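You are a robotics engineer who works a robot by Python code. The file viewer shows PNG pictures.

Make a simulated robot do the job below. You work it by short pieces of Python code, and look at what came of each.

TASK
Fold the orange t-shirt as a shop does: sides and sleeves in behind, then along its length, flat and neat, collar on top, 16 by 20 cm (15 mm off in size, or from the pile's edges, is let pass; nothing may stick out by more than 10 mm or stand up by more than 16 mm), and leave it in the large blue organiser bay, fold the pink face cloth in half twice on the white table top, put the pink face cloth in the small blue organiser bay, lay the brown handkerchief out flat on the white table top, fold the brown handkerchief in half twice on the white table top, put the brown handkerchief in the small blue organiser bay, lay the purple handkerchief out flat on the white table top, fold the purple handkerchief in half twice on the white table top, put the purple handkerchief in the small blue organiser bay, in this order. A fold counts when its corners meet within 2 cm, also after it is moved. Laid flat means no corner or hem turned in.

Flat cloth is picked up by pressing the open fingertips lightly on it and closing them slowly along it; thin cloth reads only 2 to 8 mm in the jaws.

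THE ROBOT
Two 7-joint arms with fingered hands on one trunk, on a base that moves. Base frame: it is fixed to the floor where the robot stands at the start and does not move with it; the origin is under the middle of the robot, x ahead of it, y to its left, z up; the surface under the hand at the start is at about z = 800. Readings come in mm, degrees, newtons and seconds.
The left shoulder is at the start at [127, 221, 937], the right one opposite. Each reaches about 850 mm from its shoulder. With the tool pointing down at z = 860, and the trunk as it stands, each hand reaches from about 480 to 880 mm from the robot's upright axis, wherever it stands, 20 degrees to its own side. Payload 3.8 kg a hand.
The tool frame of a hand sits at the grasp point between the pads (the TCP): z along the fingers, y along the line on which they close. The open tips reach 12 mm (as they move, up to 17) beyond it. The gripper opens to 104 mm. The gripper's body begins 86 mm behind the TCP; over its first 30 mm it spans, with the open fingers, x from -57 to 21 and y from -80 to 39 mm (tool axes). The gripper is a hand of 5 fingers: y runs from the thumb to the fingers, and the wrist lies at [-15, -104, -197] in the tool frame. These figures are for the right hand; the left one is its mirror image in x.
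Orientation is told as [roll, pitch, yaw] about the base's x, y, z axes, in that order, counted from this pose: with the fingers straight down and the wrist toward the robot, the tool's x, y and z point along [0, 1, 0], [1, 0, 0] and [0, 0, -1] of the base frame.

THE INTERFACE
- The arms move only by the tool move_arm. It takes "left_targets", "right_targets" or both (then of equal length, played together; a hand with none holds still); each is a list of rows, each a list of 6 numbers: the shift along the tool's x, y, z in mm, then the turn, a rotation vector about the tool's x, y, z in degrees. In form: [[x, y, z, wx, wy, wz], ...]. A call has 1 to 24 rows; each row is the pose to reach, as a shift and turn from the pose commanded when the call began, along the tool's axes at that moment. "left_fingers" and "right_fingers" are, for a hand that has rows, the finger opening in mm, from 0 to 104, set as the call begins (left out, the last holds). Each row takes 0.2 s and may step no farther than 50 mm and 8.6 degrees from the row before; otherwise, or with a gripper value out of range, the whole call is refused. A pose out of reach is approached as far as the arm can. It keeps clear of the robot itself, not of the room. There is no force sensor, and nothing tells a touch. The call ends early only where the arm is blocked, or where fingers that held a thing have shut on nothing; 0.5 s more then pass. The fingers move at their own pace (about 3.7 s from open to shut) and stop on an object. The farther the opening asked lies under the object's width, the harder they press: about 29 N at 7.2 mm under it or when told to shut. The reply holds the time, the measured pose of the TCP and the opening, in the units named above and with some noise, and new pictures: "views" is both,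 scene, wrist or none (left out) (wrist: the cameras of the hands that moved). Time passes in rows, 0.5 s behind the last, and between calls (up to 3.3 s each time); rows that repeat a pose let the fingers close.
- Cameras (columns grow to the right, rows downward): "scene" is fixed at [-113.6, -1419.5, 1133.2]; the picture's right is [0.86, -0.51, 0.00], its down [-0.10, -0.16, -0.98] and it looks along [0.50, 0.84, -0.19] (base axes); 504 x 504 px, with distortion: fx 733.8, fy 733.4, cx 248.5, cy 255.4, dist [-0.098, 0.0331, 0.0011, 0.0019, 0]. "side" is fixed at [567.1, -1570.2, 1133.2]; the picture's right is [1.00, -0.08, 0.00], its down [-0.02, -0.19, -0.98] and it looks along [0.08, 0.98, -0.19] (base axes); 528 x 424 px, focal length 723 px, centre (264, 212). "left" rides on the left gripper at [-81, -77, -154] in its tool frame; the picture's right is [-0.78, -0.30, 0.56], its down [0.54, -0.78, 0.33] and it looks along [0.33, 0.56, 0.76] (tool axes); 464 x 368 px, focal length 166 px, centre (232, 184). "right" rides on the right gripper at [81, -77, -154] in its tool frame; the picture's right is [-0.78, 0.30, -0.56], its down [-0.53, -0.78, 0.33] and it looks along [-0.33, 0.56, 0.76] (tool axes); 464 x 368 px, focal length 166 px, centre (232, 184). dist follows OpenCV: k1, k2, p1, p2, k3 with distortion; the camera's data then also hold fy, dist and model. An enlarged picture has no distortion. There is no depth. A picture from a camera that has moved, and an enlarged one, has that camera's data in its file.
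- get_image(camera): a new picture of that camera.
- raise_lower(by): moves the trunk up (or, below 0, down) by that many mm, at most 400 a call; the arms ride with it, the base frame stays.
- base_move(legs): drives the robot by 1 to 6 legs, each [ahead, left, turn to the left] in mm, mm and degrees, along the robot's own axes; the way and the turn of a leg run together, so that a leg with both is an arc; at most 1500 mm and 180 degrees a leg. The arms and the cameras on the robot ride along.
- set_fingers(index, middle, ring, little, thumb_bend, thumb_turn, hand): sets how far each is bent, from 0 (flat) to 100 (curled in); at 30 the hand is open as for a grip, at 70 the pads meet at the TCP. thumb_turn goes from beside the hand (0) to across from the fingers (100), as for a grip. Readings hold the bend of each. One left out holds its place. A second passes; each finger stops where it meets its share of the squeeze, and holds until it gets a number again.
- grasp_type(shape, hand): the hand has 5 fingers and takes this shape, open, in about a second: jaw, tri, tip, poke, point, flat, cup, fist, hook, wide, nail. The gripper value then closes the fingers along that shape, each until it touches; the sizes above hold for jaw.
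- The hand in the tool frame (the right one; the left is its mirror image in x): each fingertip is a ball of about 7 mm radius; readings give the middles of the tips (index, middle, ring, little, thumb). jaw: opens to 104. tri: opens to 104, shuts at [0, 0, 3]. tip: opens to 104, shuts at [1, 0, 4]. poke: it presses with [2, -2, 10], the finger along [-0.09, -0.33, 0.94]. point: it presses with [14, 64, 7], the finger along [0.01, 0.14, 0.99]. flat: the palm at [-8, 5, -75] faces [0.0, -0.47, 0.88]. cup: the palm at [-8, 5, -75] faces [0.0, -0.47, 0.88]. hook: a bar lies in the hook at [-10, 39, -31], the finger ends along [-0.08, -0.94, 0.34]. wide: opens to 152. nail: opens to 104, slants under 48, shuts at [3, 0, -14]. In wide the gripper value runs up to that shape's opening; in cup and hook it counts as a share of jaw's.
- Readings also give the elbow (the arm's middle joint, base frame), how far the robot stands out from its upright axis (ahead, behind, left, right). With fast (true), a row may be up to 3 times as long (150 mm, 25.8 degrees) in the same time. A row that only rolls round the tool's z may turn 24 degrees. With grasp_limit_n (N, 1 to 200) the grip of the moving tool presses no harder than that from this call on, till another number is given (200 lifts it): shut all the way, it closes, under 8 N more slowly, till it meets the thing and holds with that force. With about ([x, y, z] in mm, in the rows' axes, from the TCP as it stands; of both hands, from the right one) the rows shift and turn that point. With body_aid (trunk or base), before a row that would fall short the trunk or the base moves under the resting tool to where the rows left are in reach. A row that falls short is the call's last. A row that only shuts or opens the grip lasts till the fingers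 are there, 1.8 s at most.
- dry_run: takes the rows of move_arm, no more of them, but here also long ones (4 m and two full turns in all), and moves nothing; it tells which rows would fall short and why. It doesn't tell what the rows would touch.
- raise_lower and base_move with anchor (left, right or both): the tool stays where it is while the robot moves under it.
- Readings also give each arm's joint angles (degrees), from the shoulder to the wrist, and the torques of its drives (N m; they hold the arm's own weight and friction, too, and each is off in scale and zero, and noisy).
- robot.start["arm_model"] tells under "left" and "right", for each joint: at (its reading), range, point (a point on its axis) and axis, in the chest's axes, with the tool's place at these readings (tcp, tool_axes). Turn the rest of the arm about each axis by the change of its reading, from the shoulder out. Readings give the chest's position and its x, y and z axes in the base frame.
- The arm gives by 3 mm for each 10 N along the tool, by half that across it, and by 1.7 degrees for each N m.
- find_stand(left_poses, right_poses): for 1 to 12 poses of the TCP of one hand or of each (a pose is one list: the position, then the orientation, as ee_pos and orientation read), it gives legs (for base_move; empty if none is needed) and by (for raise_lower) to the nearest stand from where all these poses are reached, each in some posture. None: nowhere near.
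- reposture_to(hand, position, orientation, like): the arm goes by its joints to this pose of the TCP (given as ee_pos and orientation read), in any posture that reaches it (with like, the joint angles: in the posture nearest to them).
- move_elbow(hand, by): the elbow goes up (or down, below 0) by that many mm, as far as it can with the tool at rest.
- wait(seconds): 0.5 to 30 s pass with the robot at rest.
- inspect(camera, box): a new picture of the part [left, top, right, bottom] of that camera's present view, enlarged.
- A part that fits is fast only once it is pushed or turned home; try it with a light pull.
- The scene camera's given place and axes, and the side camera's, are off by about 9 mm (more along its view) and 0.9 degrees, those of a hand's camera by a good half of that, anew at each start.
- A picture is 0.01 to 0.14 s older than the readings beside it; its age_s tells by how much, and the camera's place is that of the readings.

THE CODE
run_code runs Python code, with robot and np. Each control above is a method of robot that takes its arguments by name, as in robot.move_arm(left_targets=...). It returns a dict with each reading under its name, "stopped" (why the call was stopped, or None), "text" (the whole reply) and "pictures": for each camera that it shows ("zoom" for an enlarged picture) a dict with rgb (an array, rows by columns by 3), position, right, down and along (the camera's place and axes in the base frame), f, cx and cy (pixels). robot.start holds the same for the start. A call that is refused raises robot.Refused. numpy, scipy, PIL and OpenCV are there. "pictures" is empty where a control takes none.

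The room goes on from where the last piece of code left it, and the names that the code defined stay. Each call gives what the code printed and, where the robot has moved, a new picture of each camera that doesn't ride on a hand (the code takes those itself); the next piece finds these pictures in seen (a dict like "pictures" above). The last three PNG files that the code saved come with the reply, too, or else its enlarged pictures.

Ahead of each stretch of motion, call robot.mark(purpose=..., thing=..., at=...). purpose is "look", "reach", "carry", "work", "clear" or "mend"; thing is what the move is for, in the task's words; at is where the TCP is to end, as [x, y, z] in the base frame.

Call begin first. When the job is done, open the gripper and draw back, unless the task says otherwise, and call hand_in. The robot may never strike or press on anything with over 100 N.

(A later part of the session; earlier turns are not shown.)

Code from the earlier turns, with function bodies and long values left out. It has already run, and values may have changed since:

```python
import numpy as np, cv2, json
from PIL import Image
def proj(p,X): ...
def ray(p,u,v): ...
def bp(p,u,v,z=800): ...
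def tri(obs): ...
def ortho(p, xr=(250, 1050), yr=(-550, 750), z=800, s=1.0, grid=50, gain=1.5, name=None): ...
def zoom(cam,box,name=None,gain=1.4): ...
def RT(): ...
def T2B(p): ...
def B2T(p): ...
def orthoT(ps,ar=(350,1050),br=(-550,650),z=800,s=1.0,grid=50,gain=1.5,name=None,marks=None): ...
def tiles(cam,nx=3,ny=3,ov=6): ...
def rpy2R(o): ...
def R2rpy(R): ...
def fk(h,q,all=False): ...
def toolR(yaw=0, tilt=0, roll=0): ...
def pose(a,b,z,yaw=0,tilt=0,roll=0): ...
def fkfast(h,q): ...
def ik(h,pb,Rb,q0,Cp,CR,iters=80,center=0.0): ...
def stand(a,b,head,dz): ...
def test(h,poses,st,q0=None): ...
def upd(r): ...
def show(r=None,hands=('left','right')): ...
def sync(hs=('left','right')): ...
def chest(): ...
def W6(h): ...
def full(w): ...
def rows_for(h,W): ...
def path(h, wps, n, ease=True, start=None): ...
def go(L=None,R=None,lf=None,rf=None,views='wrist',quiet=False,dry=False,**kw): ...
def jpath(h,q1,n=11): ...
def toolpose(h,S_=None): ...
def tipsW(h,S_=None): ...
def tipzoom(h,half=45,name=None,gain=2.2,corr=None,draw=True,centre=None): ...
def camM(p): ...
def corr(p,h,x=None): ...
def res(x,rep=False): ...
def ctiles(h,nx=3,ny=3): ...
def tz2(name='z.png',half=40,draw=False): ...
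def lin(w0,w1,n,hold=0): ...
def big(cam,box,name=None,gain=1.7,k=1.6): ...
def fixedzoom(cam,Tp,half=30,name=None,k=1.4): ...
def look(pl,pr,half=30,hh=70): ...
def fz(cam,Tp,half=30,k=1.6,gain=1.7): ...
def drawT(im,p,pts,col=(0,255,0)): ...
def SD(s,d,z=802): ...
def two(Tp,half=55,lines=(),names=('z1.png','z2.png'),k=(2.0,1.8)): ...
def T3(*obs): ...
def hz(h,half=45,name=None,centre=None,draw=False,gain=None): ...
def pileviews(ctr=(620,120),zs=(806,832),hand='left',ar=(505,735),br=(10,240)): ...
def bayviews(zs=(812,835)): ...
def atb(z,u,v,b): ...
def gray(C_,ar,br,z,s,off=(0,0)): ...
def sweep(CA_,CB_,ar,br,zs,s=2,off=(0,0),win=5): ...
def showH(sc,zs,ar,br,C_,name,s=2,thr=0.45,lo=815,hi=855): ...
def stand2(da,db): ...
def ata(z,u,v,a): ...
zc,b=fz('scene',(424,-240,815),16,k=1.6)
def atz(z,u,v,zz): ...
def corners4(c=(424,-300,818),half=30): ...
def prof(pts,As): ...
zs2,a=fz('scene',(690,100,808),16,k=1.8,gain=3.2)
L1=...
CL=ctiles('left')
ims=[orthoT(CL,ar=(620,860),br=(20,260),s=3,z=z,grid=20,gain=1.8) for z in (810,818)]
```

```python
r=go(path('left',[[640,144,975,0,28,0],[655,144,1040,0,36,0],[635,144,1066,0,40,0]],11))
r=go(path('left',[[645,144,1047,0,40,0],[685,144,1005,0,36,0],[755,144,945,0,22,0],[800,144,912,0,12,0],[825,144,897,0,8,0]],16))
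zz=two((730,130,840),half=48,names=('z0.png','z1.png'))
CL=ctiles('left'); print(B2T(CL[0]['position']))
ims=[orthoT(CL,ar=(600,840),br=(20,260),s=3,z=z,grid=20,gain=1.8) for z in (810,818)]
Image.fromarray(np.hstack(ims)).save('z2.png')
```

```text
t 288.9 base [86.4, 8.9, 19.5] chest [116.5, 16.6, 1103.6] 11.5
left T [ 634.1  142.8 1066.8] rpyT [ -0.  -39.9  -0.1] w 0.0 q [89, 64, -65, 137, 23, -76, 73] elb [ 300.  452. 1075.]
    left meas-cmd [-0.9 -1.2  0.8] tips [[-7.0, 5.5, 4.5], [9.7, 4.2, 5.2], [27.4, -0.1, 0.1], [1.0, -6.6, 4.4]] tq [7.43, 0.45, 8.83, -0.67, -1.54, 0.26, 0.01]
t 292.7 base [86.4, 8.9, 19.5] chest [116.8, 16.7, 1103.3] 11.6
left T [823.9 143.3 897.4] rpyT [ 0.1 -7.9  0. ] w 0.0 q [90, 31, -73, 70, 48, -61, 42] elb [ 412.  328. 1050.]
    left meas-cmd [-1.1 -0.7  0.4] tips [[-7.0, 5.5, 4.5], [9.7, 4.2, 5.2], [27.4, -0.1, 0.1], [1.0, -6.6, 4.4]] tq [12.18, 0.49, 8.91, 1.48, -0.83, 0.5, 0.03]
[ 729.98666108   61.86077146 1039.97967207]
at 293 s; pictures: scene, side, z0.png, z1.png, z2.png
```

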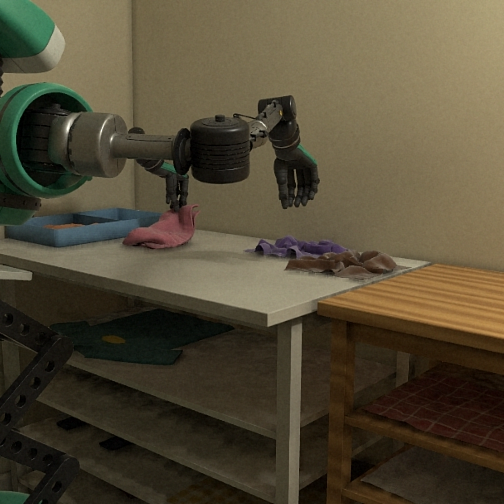

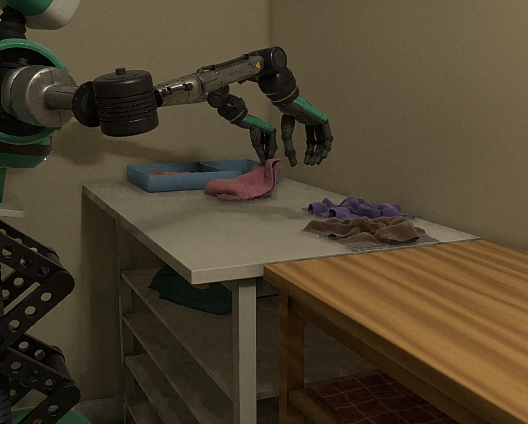

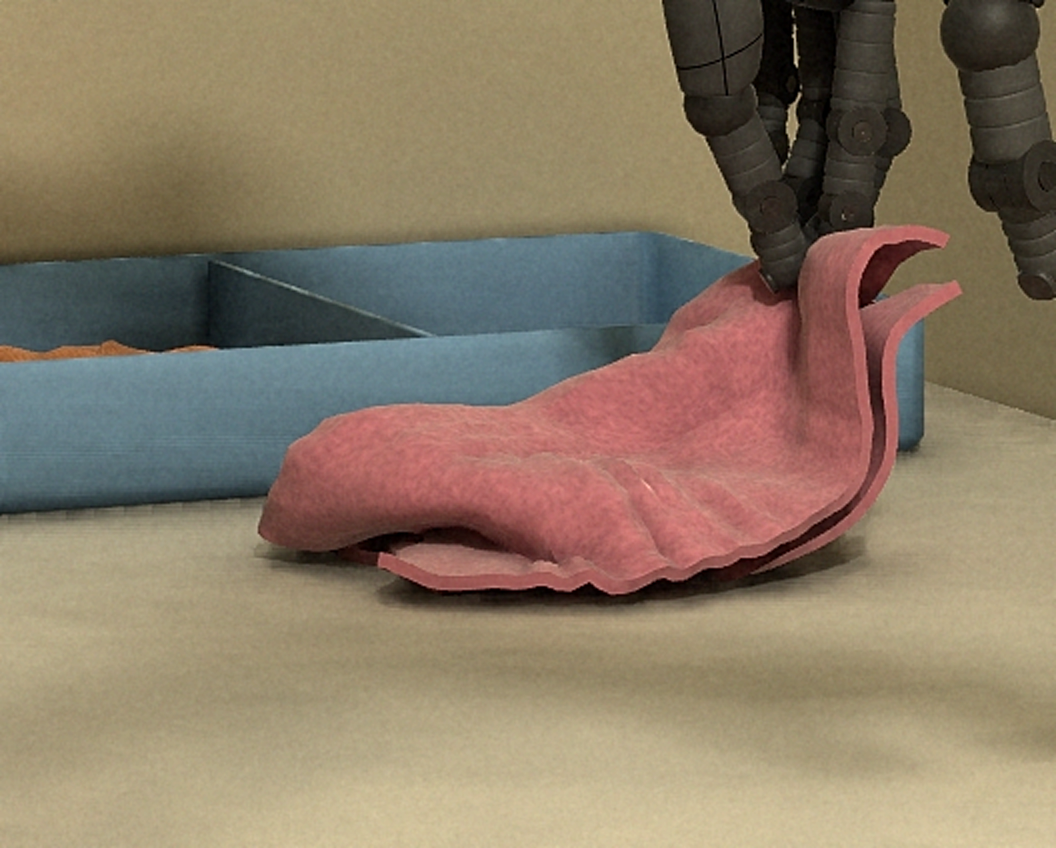

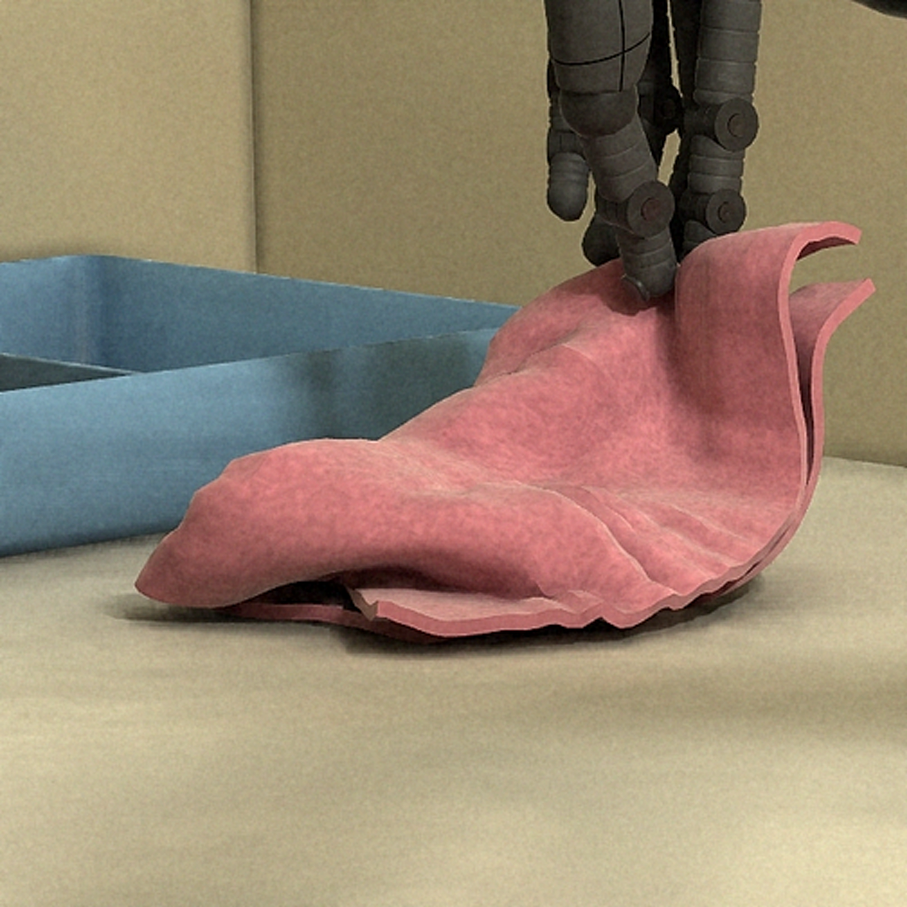

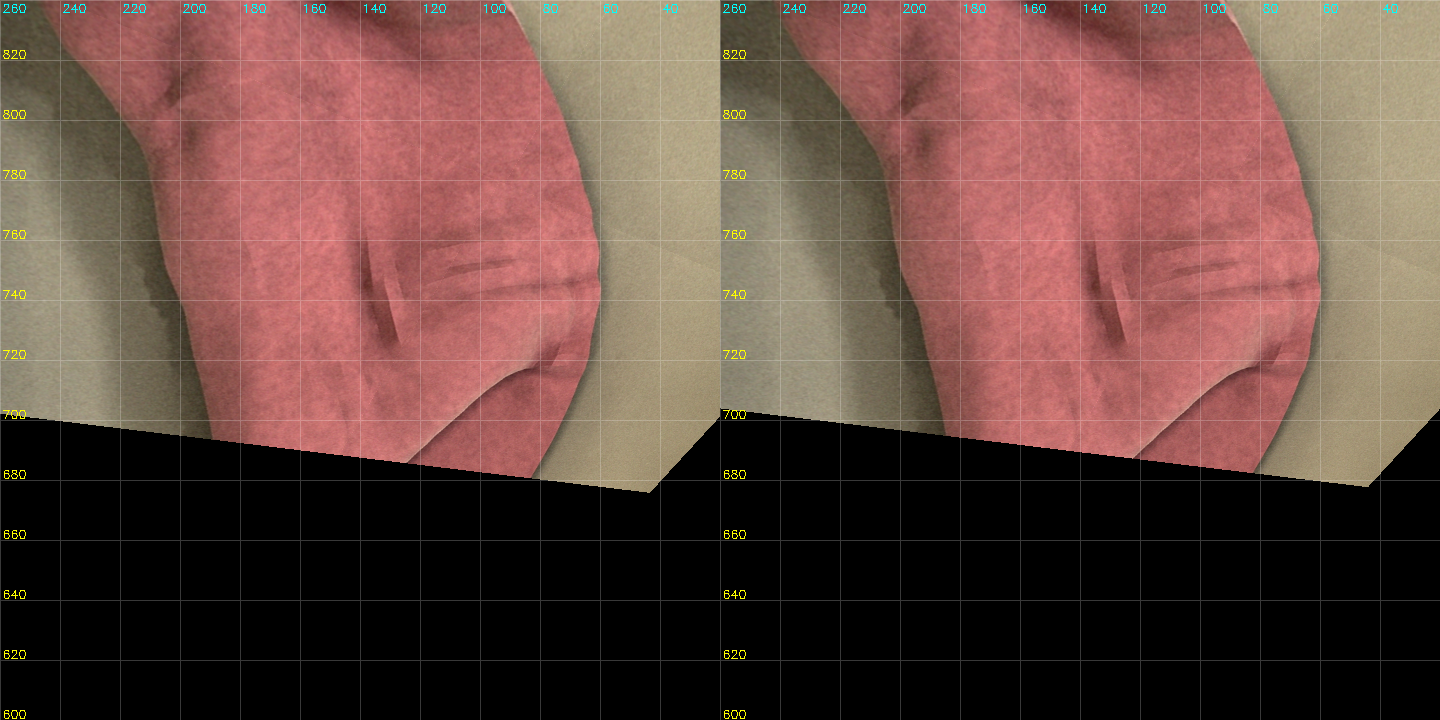

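```python
zz=two((690,110,815),half=22,names=('z0.png','z1.png'))
CR_=ctiles('right')
p=corr(robot.get_image(camera='right')['pictures']['right'],'right'); print(proj(p,T2B([700,120,815])))
Image.fromarray(cv2.resize(np.clip(p['rgb']*1.8,0,255).astype(np.uint8),None,fx=2,fy=2)).save('z2.png')
```

```text
[-55.45245157  -6.11762036]
at 293 s; pictures: z0.png, z1.png, z2.png
```

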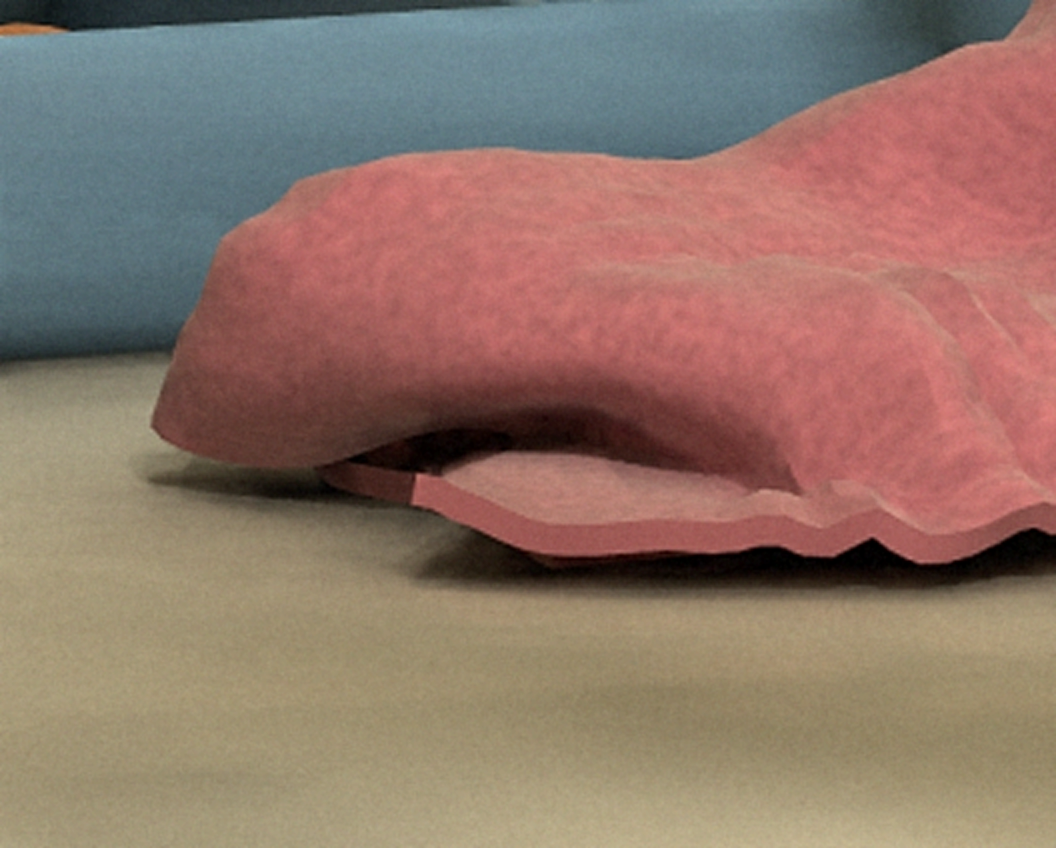

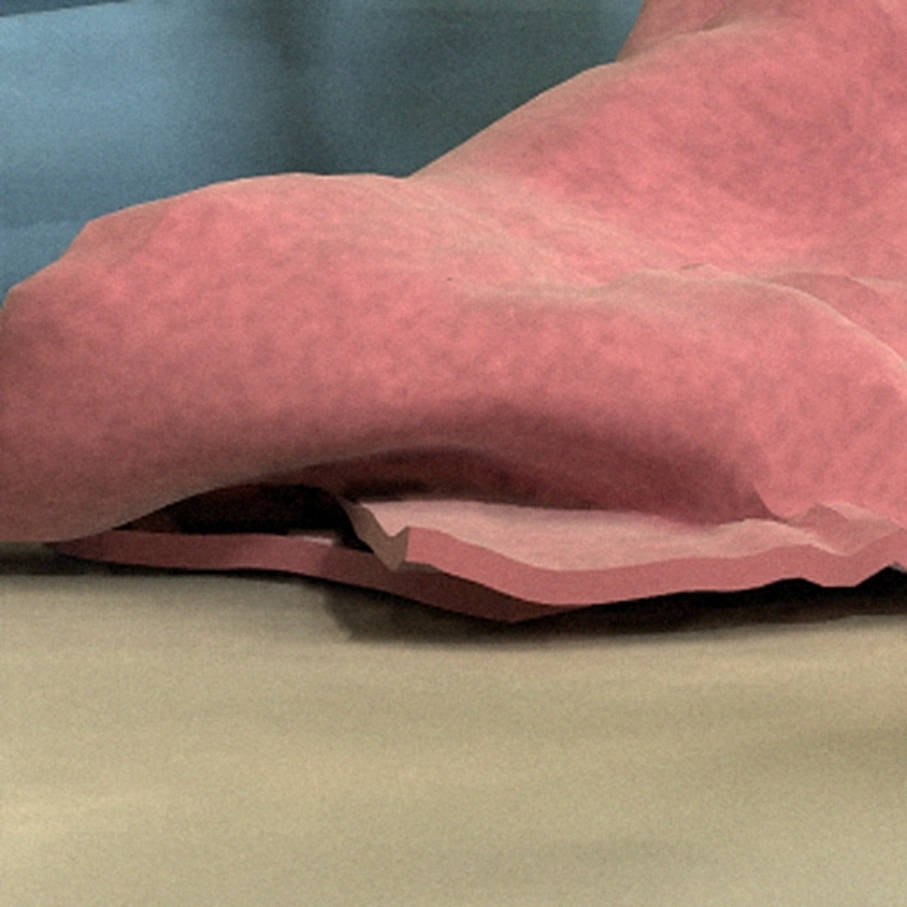

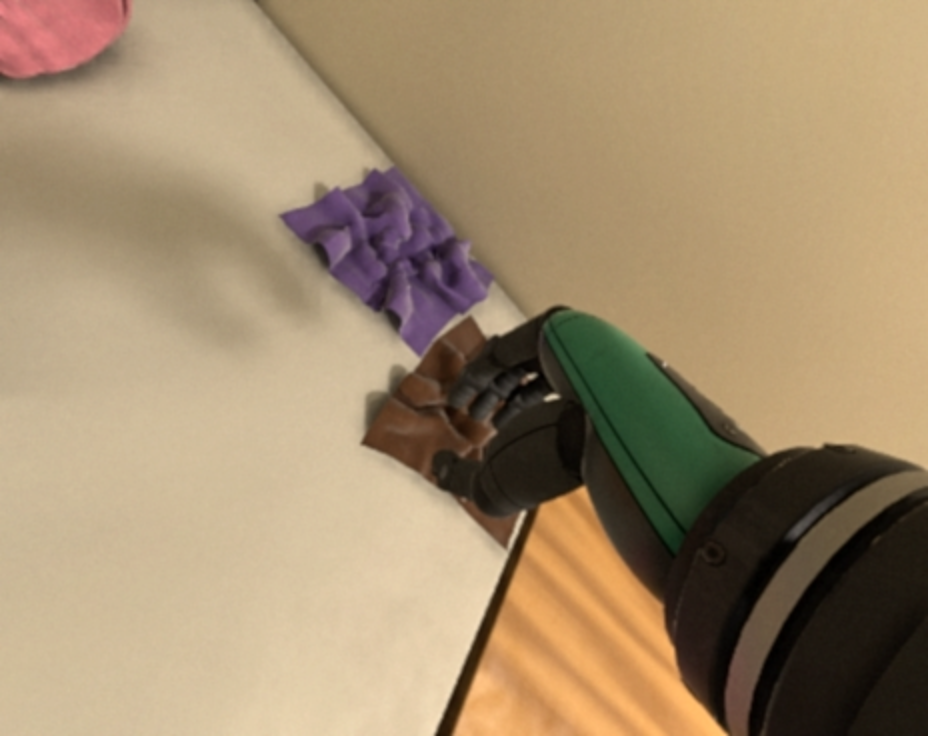

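```python
r=go(path('left',[[770,144,985,0,16,0],[690,144,1055,0,24,0],[640,144,1080,0,26,0]],11))
zz=two((650,140,880),half=45,names=('z0.png','z1.png'))
z,im=hz('left',110,name='z2.png',gain=2.0,centre=(640,140,930))
```

```text
t 295.5 base [86.4, 8.9, 19.5] chest [116.3, 16.4, 1105.2] 11.4
left T [ 639.2  143.  1080.4] rpyT [  0.  -25.9   0. ] w 0.0 q [98, 59, -64, 127, 45, -82, 64] elb [ 325.  437. 1100.]
    left meas-cmd [-0.8 -1.   0.4] tips [[-7.0, 5.5, 4.5], [9.7, 4.2, 5.2], [27.4, -0.1, 0.1], [1.0, -6.6, 4.4]] tq [7.75, -0.22, 9.3, -0.89, -1.36, 0.36, -0.01]
at 297 s; pictures: scene, side, z0.png, z1.png, z2.png
```

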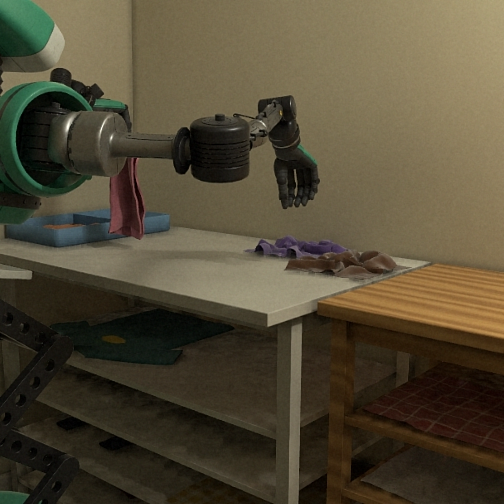

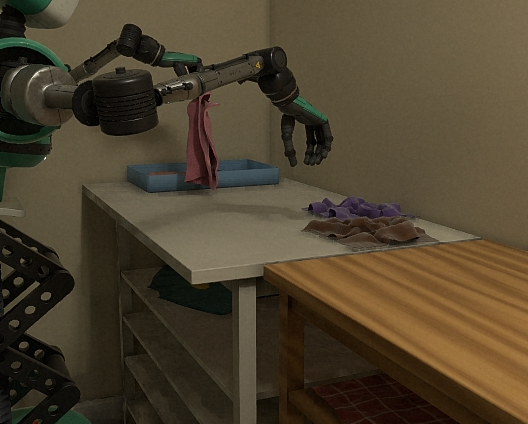

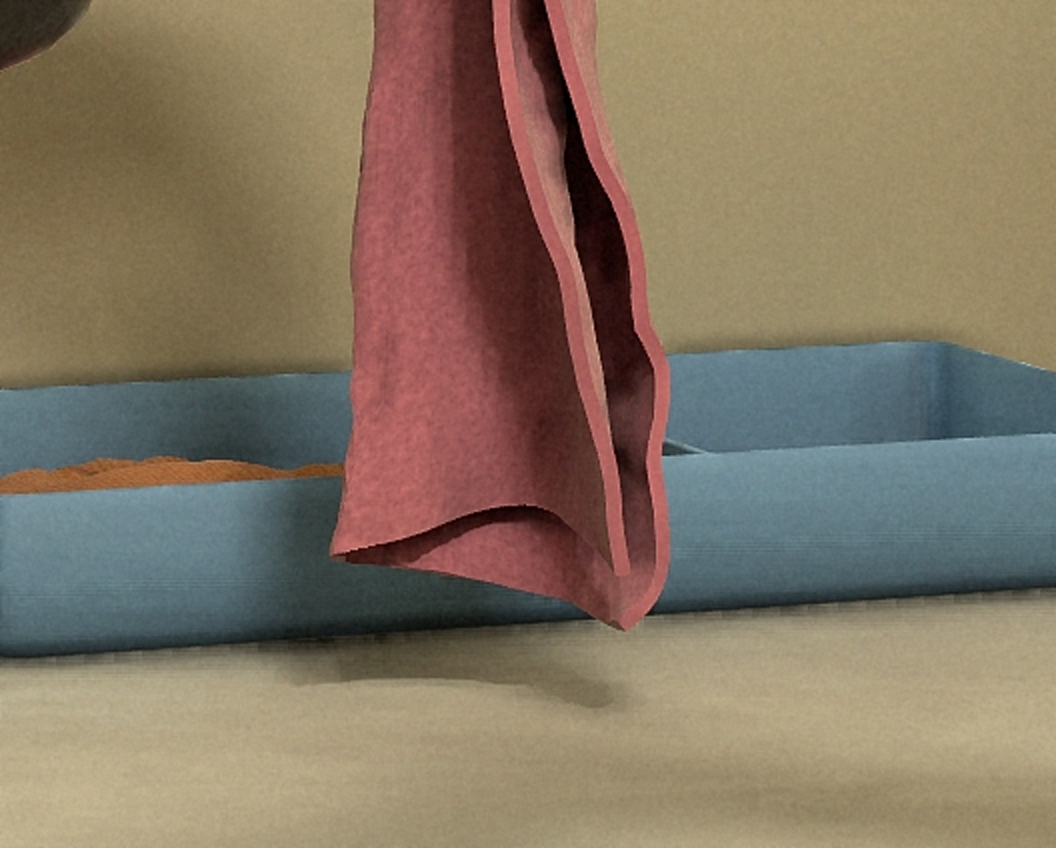

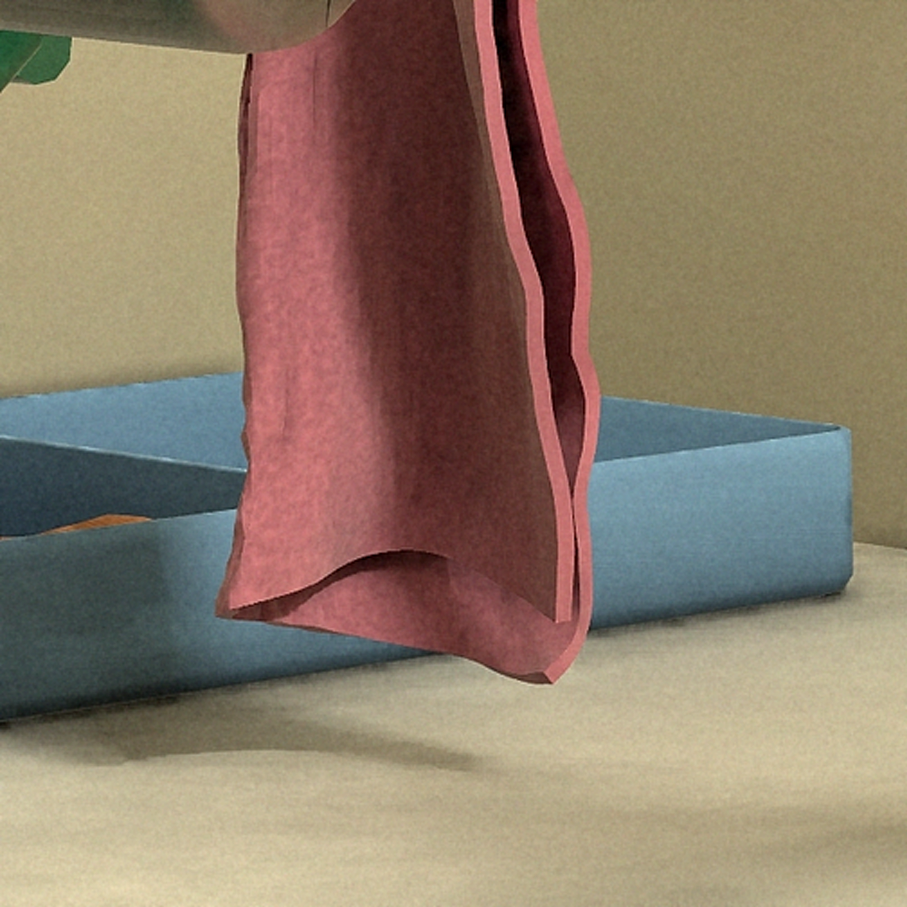

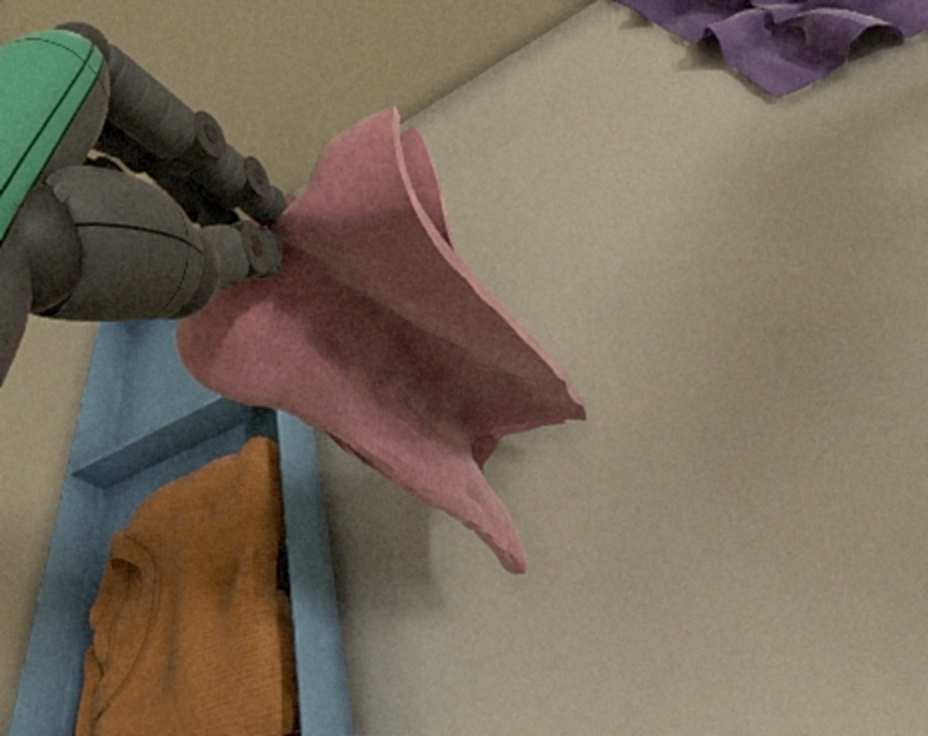

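```python
robot.mark(purpose="mend",thing="pink face cloth",at=T2B([640,120,838]).tolist())
r=go(path('left',[[640,0,1085,-50,26,0],[640,-140,1078,-90,26,0]],14))
r=go(path('left',[[640,-120,1056,-90,28,0],[640,-80,1035,-90,30,0],[640,-20,975,-90,30,0],[640,50,900,-90,31,0],[640,95,855,-90,32,0],[640,122,836,-90,32,0]],20))
zz=two((630,20,820),half=52,names=('z0.png','z1.png'))
CL=ctiles('left'); print(B2T(CL[0]['position']))
orthoT(CL,ar=(520,760),br=(-160,200),s=3,z=814,grid=20,gain=1.8,name='z2.png')
```

```text
t 300.0 base [86.4, 8.9, 19.5] chest [117.3, 16.6, 1103.5] 11.6
left T [ 639.6 -141.8 1078.3] rpyT [  0.  -26.2 -90.2] w 0.0 q [94, 14, -58, 71, 111, -65, -40] elb [ 441.  250. 1074.]
    left meas-cmd [-0.4 -1.8  0.3] tips [[-6.7, 7.3, 5.5], [9.7, 4.2, 5.2], [27.4, -0.1, 0.1], [0.0, -6.9, 4.6]] tq [11.67, -0.73, 8.99, 1.68, 0.87, 0.68, 0.04]
t 304.7 base [86.4, 8.9, 19.5] chest [116.6, 16.4, 1104.6] 11.5
left T [639.8 121.  835.9] rpyT [ -0.1 -31.5 -89.8] w 0.0 q [59, 43, -46, 73, 126, -75, -82] elb [332. 385. 958.]
    left meas-cmd [-0.2 -1.  -0.1] tips [[-6.7, 7.3, 5.5], [9.7, 4.2, 5.2], [27.4, -0.1, 0.1], [0.0, -6.9, 4.6]] tq [10.13, 3.01, 8.06, 2.07, 1.45, 0.03, -0.02]
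[558.98029866 265.39692124 928.63847244]
at 305 s; pictures: scene, side, z0.png, z1.png, z2.png
```

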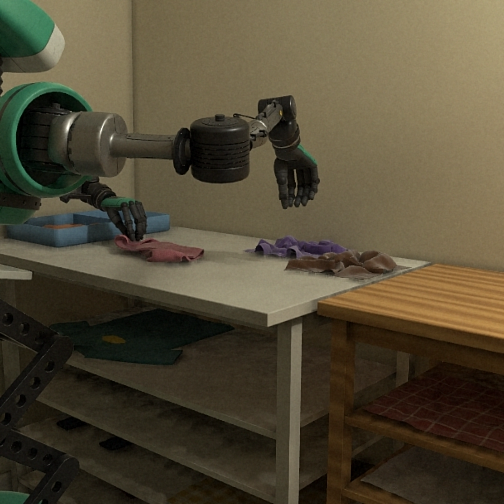

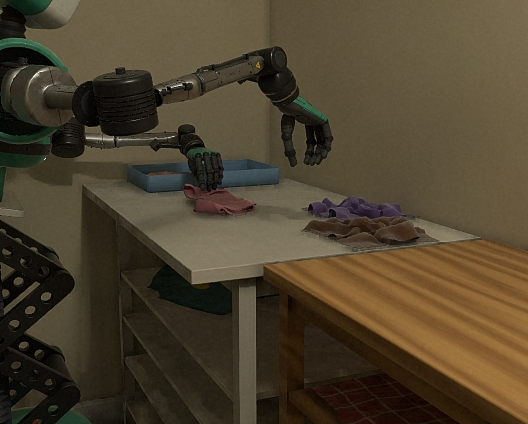

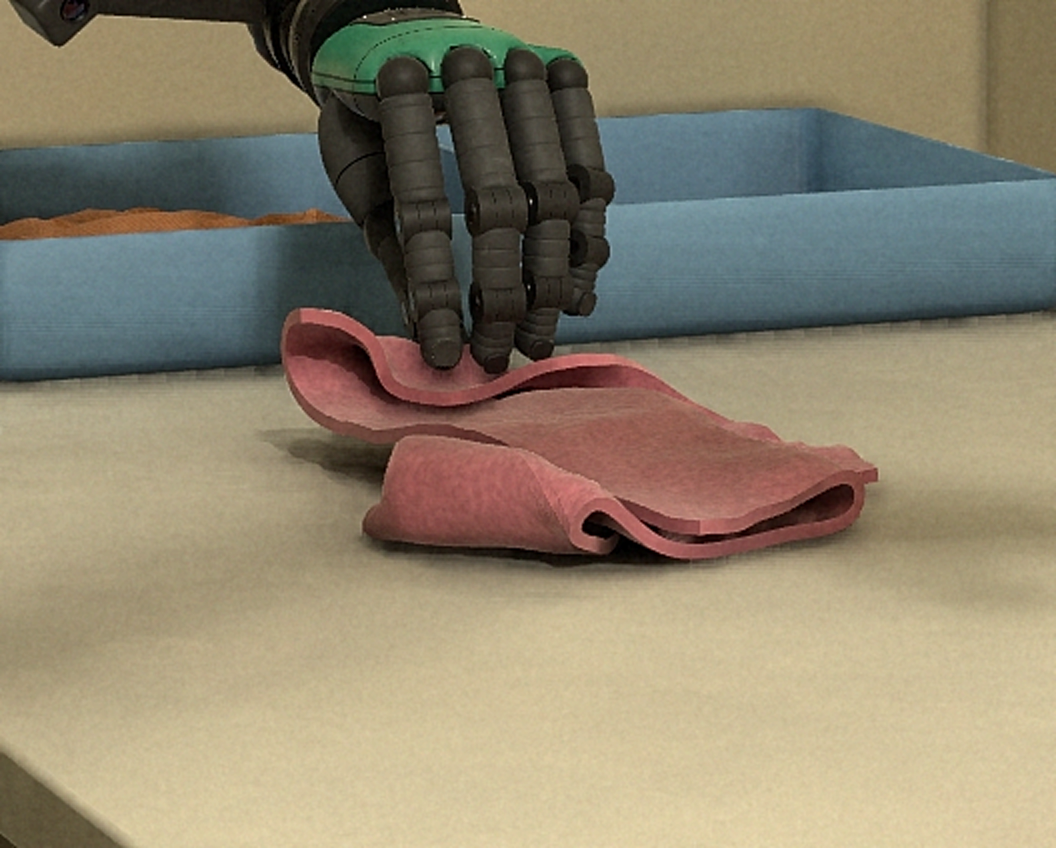

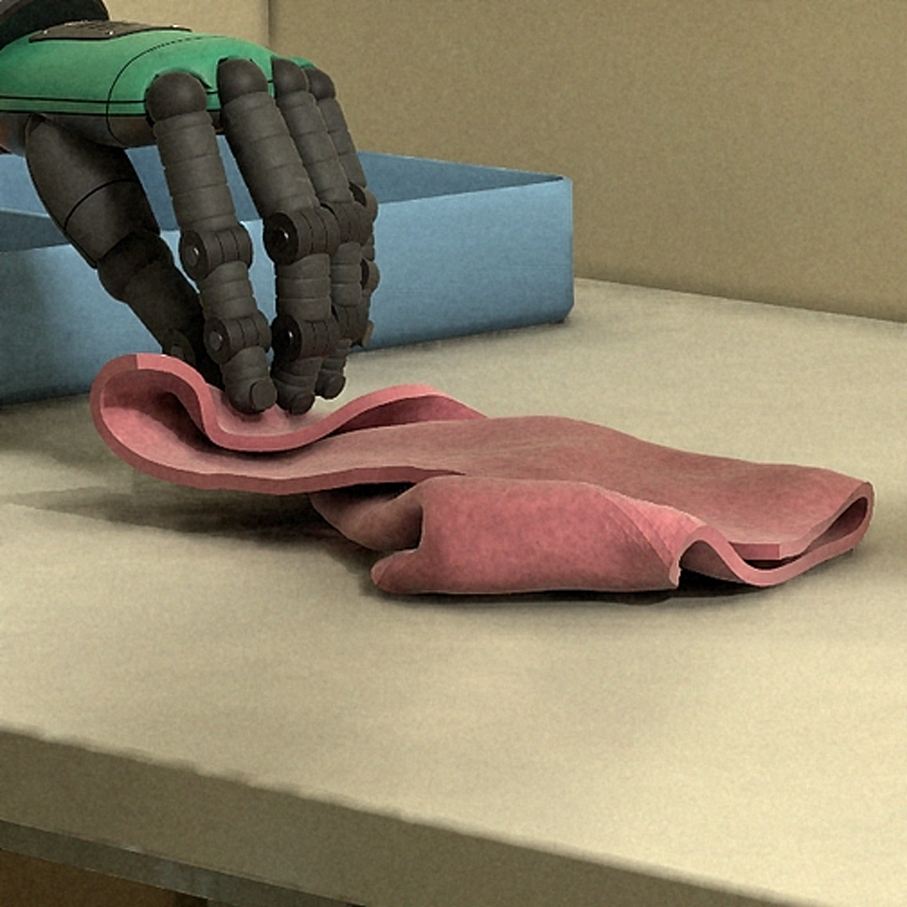

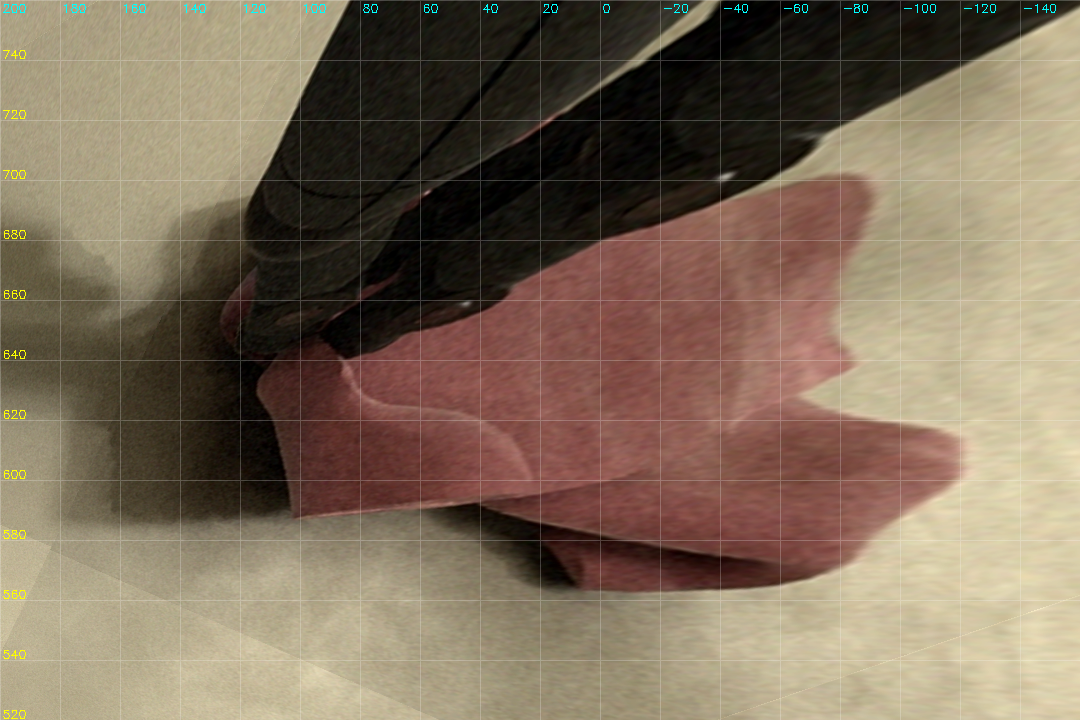

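```python
L=lin([640,122,836,-90,32,0],[640,127,838,-90,30,0],3)+list(path('left',[[640,152,842,-90,22,0],[635,175,865,-85,12,0],[610,150,920,-40,4,0],[605,130,915,0,1,0]],17,start=[640,127,838,-90,30,0]))
R=[W6('right')]*6+list(path('right',[[660,-230,945,10,0,0],[640,-130,920,5,1,0]],14))
r=go(L,R,lf=30,rf=30)
zz=two((630,20,820),half=52,names=('z0.png','z1.png'))
CL=ctiles('left');CR_=ctiles('right'); print(B2T(CL[0]['position']),B2T(CR_[0]['position']))
a=orthoT(CL,ar=(500,780),br=(-140,200),s=2.4,z=814,grid=20,gain=2.0); b=orthoT(CR_,ar=(500,780),br=(-140,200),s=2.4,z=808,grid=20,gain=1.7)
Image.fromarray(np.hstack([a,b])).save('z2.png')
```

```text
Traceback (most recent call last):
  File "code144", line 3, in <module>
    r=go(L,R,lf=30,rf=30)
  File "code13", line 41, in go
    r=robot.move_arm(**a,**kw); upd(r)
Refused: row 12 steps farther than a row can; nothing moved
at 305 s; pictures: scene, side
```

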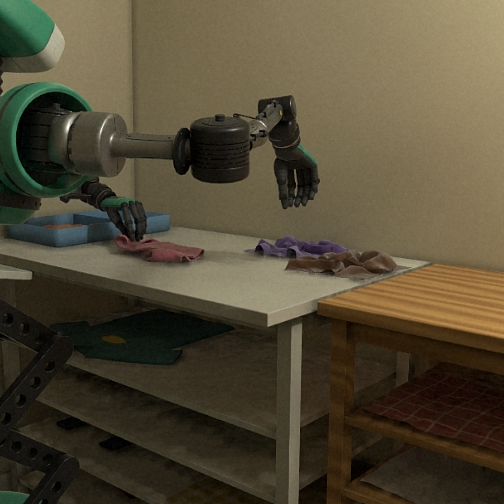

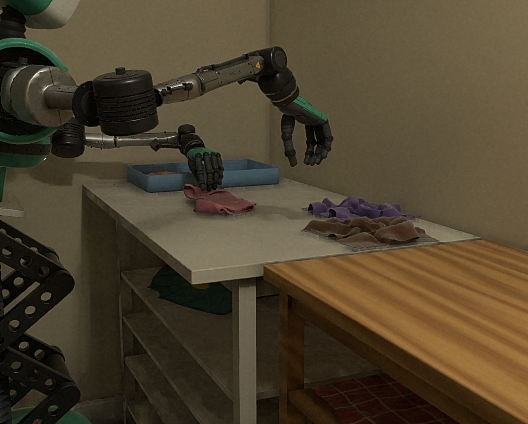

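```python
L=lin([640,122,836,-90,32,0],[640,127,838,-90,30,0],3)+list(path('left',[[640,152,842,-90,22,0],[635,175,865,-85,12,0],[610,155,915,-40,4,0],[605,135,915,-5,1,0]],21,start=[640,127,838,-90,30,0]))
R=[W6('right')]*10+list(path('right',[[660,-230,945,10,0,0],[640,-130,920,5,1,0]],14))
r=go(L,R,lf=30,rf=30)
zz=two((630,20,820),half=52,names=('z0.png','z1.png'))
CL=ctiles('left');CR_=ctiles('right'); print(B2T(CL[0]['position']),B2T(CR_[0]['position']))
a=orthoT(CL,ar=(500,780),br=(-140,200),s=2.4,z=814,grid=20,gain=2.0); b=orthoT(CR_,ar=(500,780),br=(-140,200),s=2.4,z=808,grid=20,gain=1.7)
Image.fromarray(np.hstack([a,b])).save('z2.png')
```

```text
t 309.9 base [86.4, 8.9, 19.5] chest [116.4, 16.6, 1105.1] 11.4
left T [604.  134.6 915.4] rpyT [ 0.  -1.3 -4.8] w 32.3 q [77, 56, -61, 124, 51, -83, 56] elb [ 324.  428. 1033.]
right T [ 639.3 -130.4  920. ] rpyT [-0.2 -1.1  5.2] w 30.6 q [91, 48, -75, 114, 53, -80, 61] elb [ 374. -439. 1065.]
    left meas-cmd [-1.  -0.4  0.4] tips [[-6.7, 21.8, 3.7], [11.0, 23.0, 4.3], [28.2, 22.8, 0.4], [-0.4, -22.4, 3.1]] tq [8.28, 1.24, 9.43, 0.48, -0.83, 0.35, -0.01]
    right meas-cmd [-0.7 -0.4 -0. ] tips [[6.4, 22.5, 2.9], [-10.7, 21.6, 4.1], [-26.8, 22.1, -0.3], [-0.6, -21.6, 2.0]] tq [11.78, 2.26, 10.4, 0.52, -0.65, 0.46, 0.03]
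[ 520.43109673   59.91104926 1067.81459935] [ 551.56359629  -55.7439405  1076.7938022 ]
at 310 s; pictures: scene, side, z0.png, z1.png, z2.png
```

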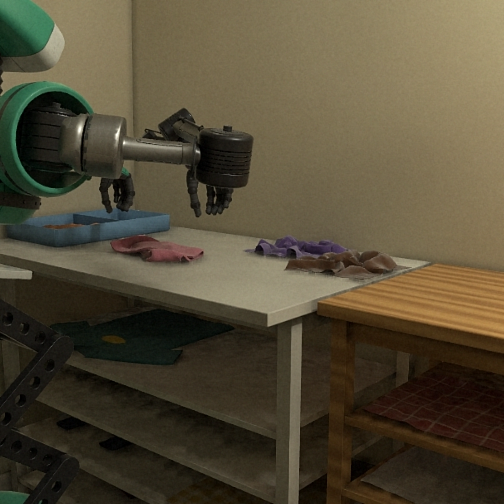

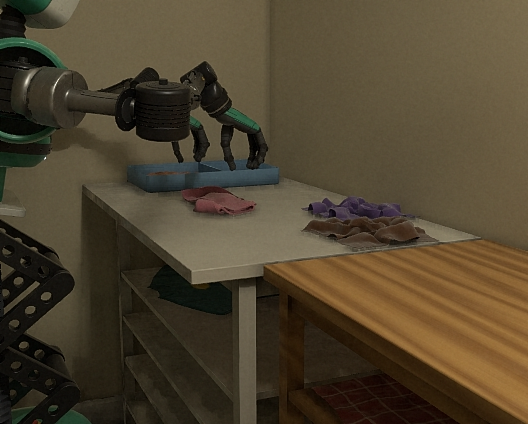

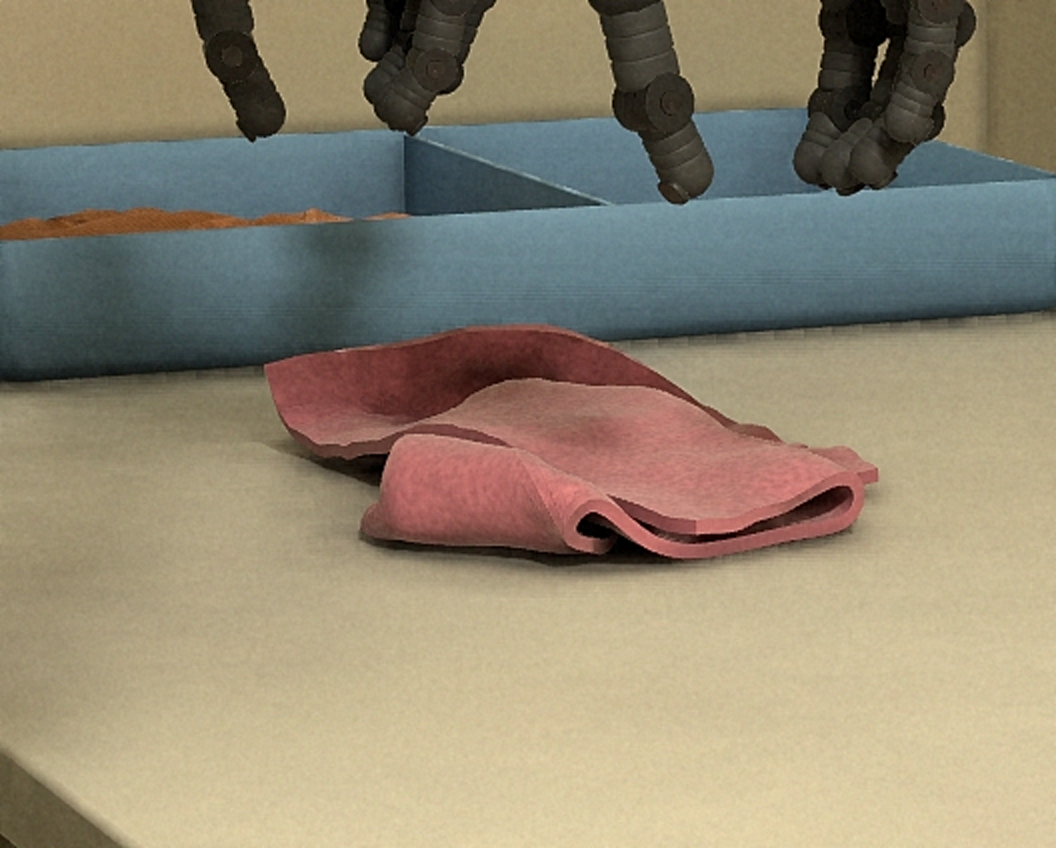

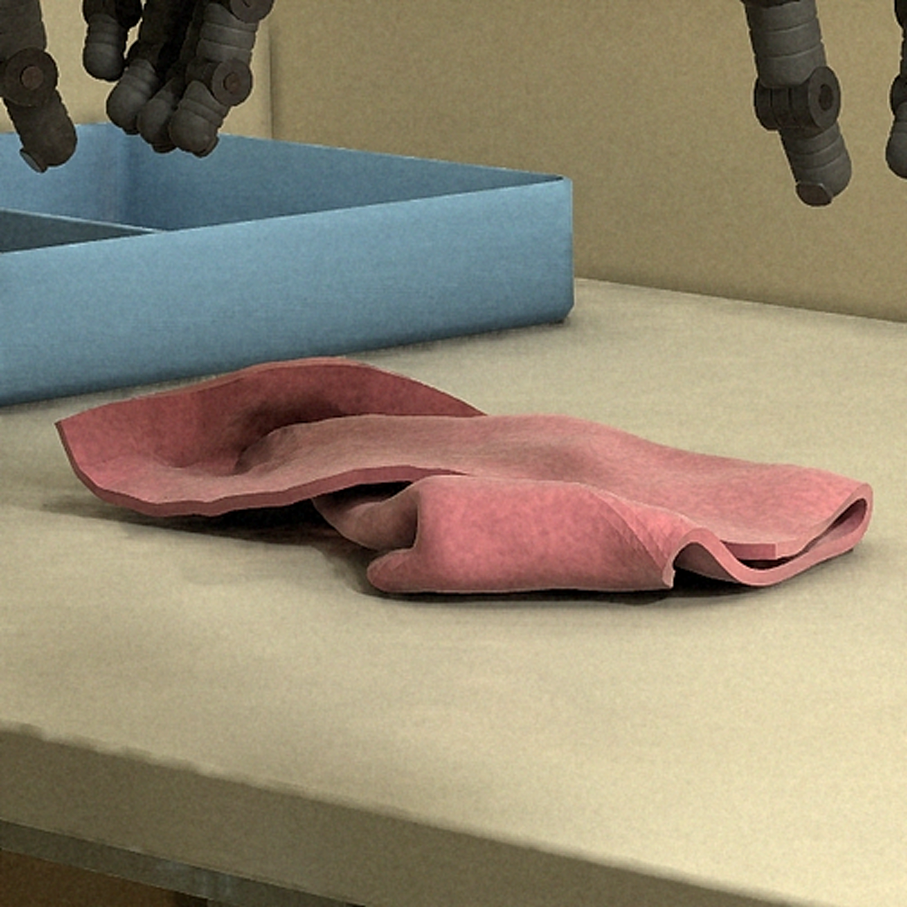

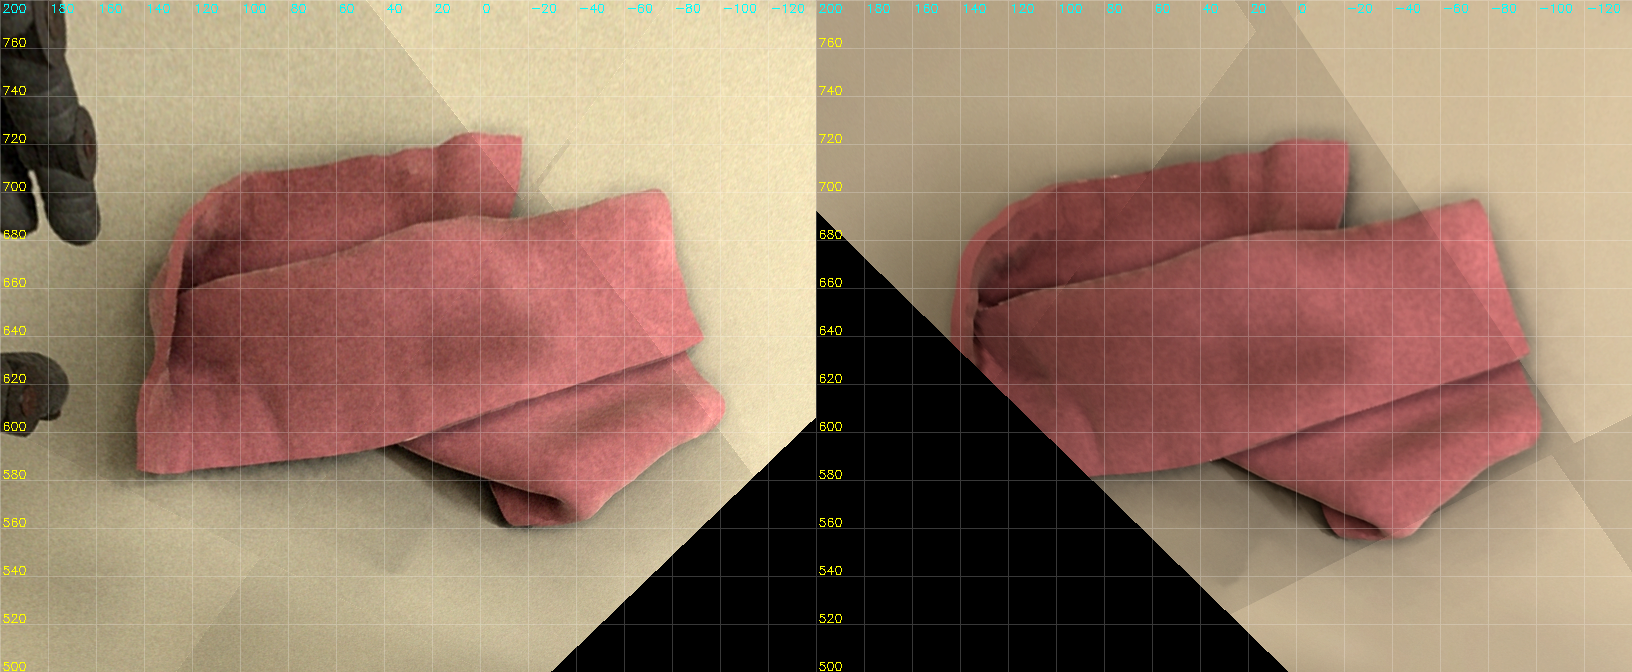

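```python
L=path('left',[[607,120,860,-10,1,0],[607,118,835,-10,1,0]],8)
R=path('right',[[636,-85,865,16,-2,0],[636,-78,832,18,-3,0]],8)
r=go(L,R,rf=21)
tz2('z2.png',half=50)
zz=two((620,-70,820),half=28,names=('z0.png','z1.png'))
```

```text
t 312.0 base [86.4, 8.9, 19.5] chest [116.4, 16.4, 1105.3] 11.4
left T [606.4 117.5 835.8] rpyT [  0.2  -0.9 -10.1] w 32.3 q [70, 55, -67, 121, 43, -72, 54] elb [ 319.  423. 1007.]
right T [635.  -78.3 832.9] rpyT [-0.1  2.8 17.9] w 21.1 q [85, 41, -81, 107, 51, -69, 53] elb [ 389. -409. 1033.]
    left meas-cmd [-0.6 -0.5  0.8] tips [[-6.7, 21.8, 3.7], [11.0, 23.0, 4.3], [28.2, 22.8, 0.4], [-0.4, -22.4, 3.1]] tq [8.3, 1.97, 9.42, 1.68, -0.9, 0.36, 0.0]
    right meas-cmd [-1.  -0.3  0.9] tips [[5.4, 18.3, 3.7], [-11.0, 17.2, 4.6], [-26.9, 18.1, 0.4], [0.4, -17.8, 3.1]] tq [11.94, 2.44, 10.78, 2.85, -0.55, 0.51, 0.11]
at 312 s; pictures: scene, side, z2.png, z0.png, z1.png
```

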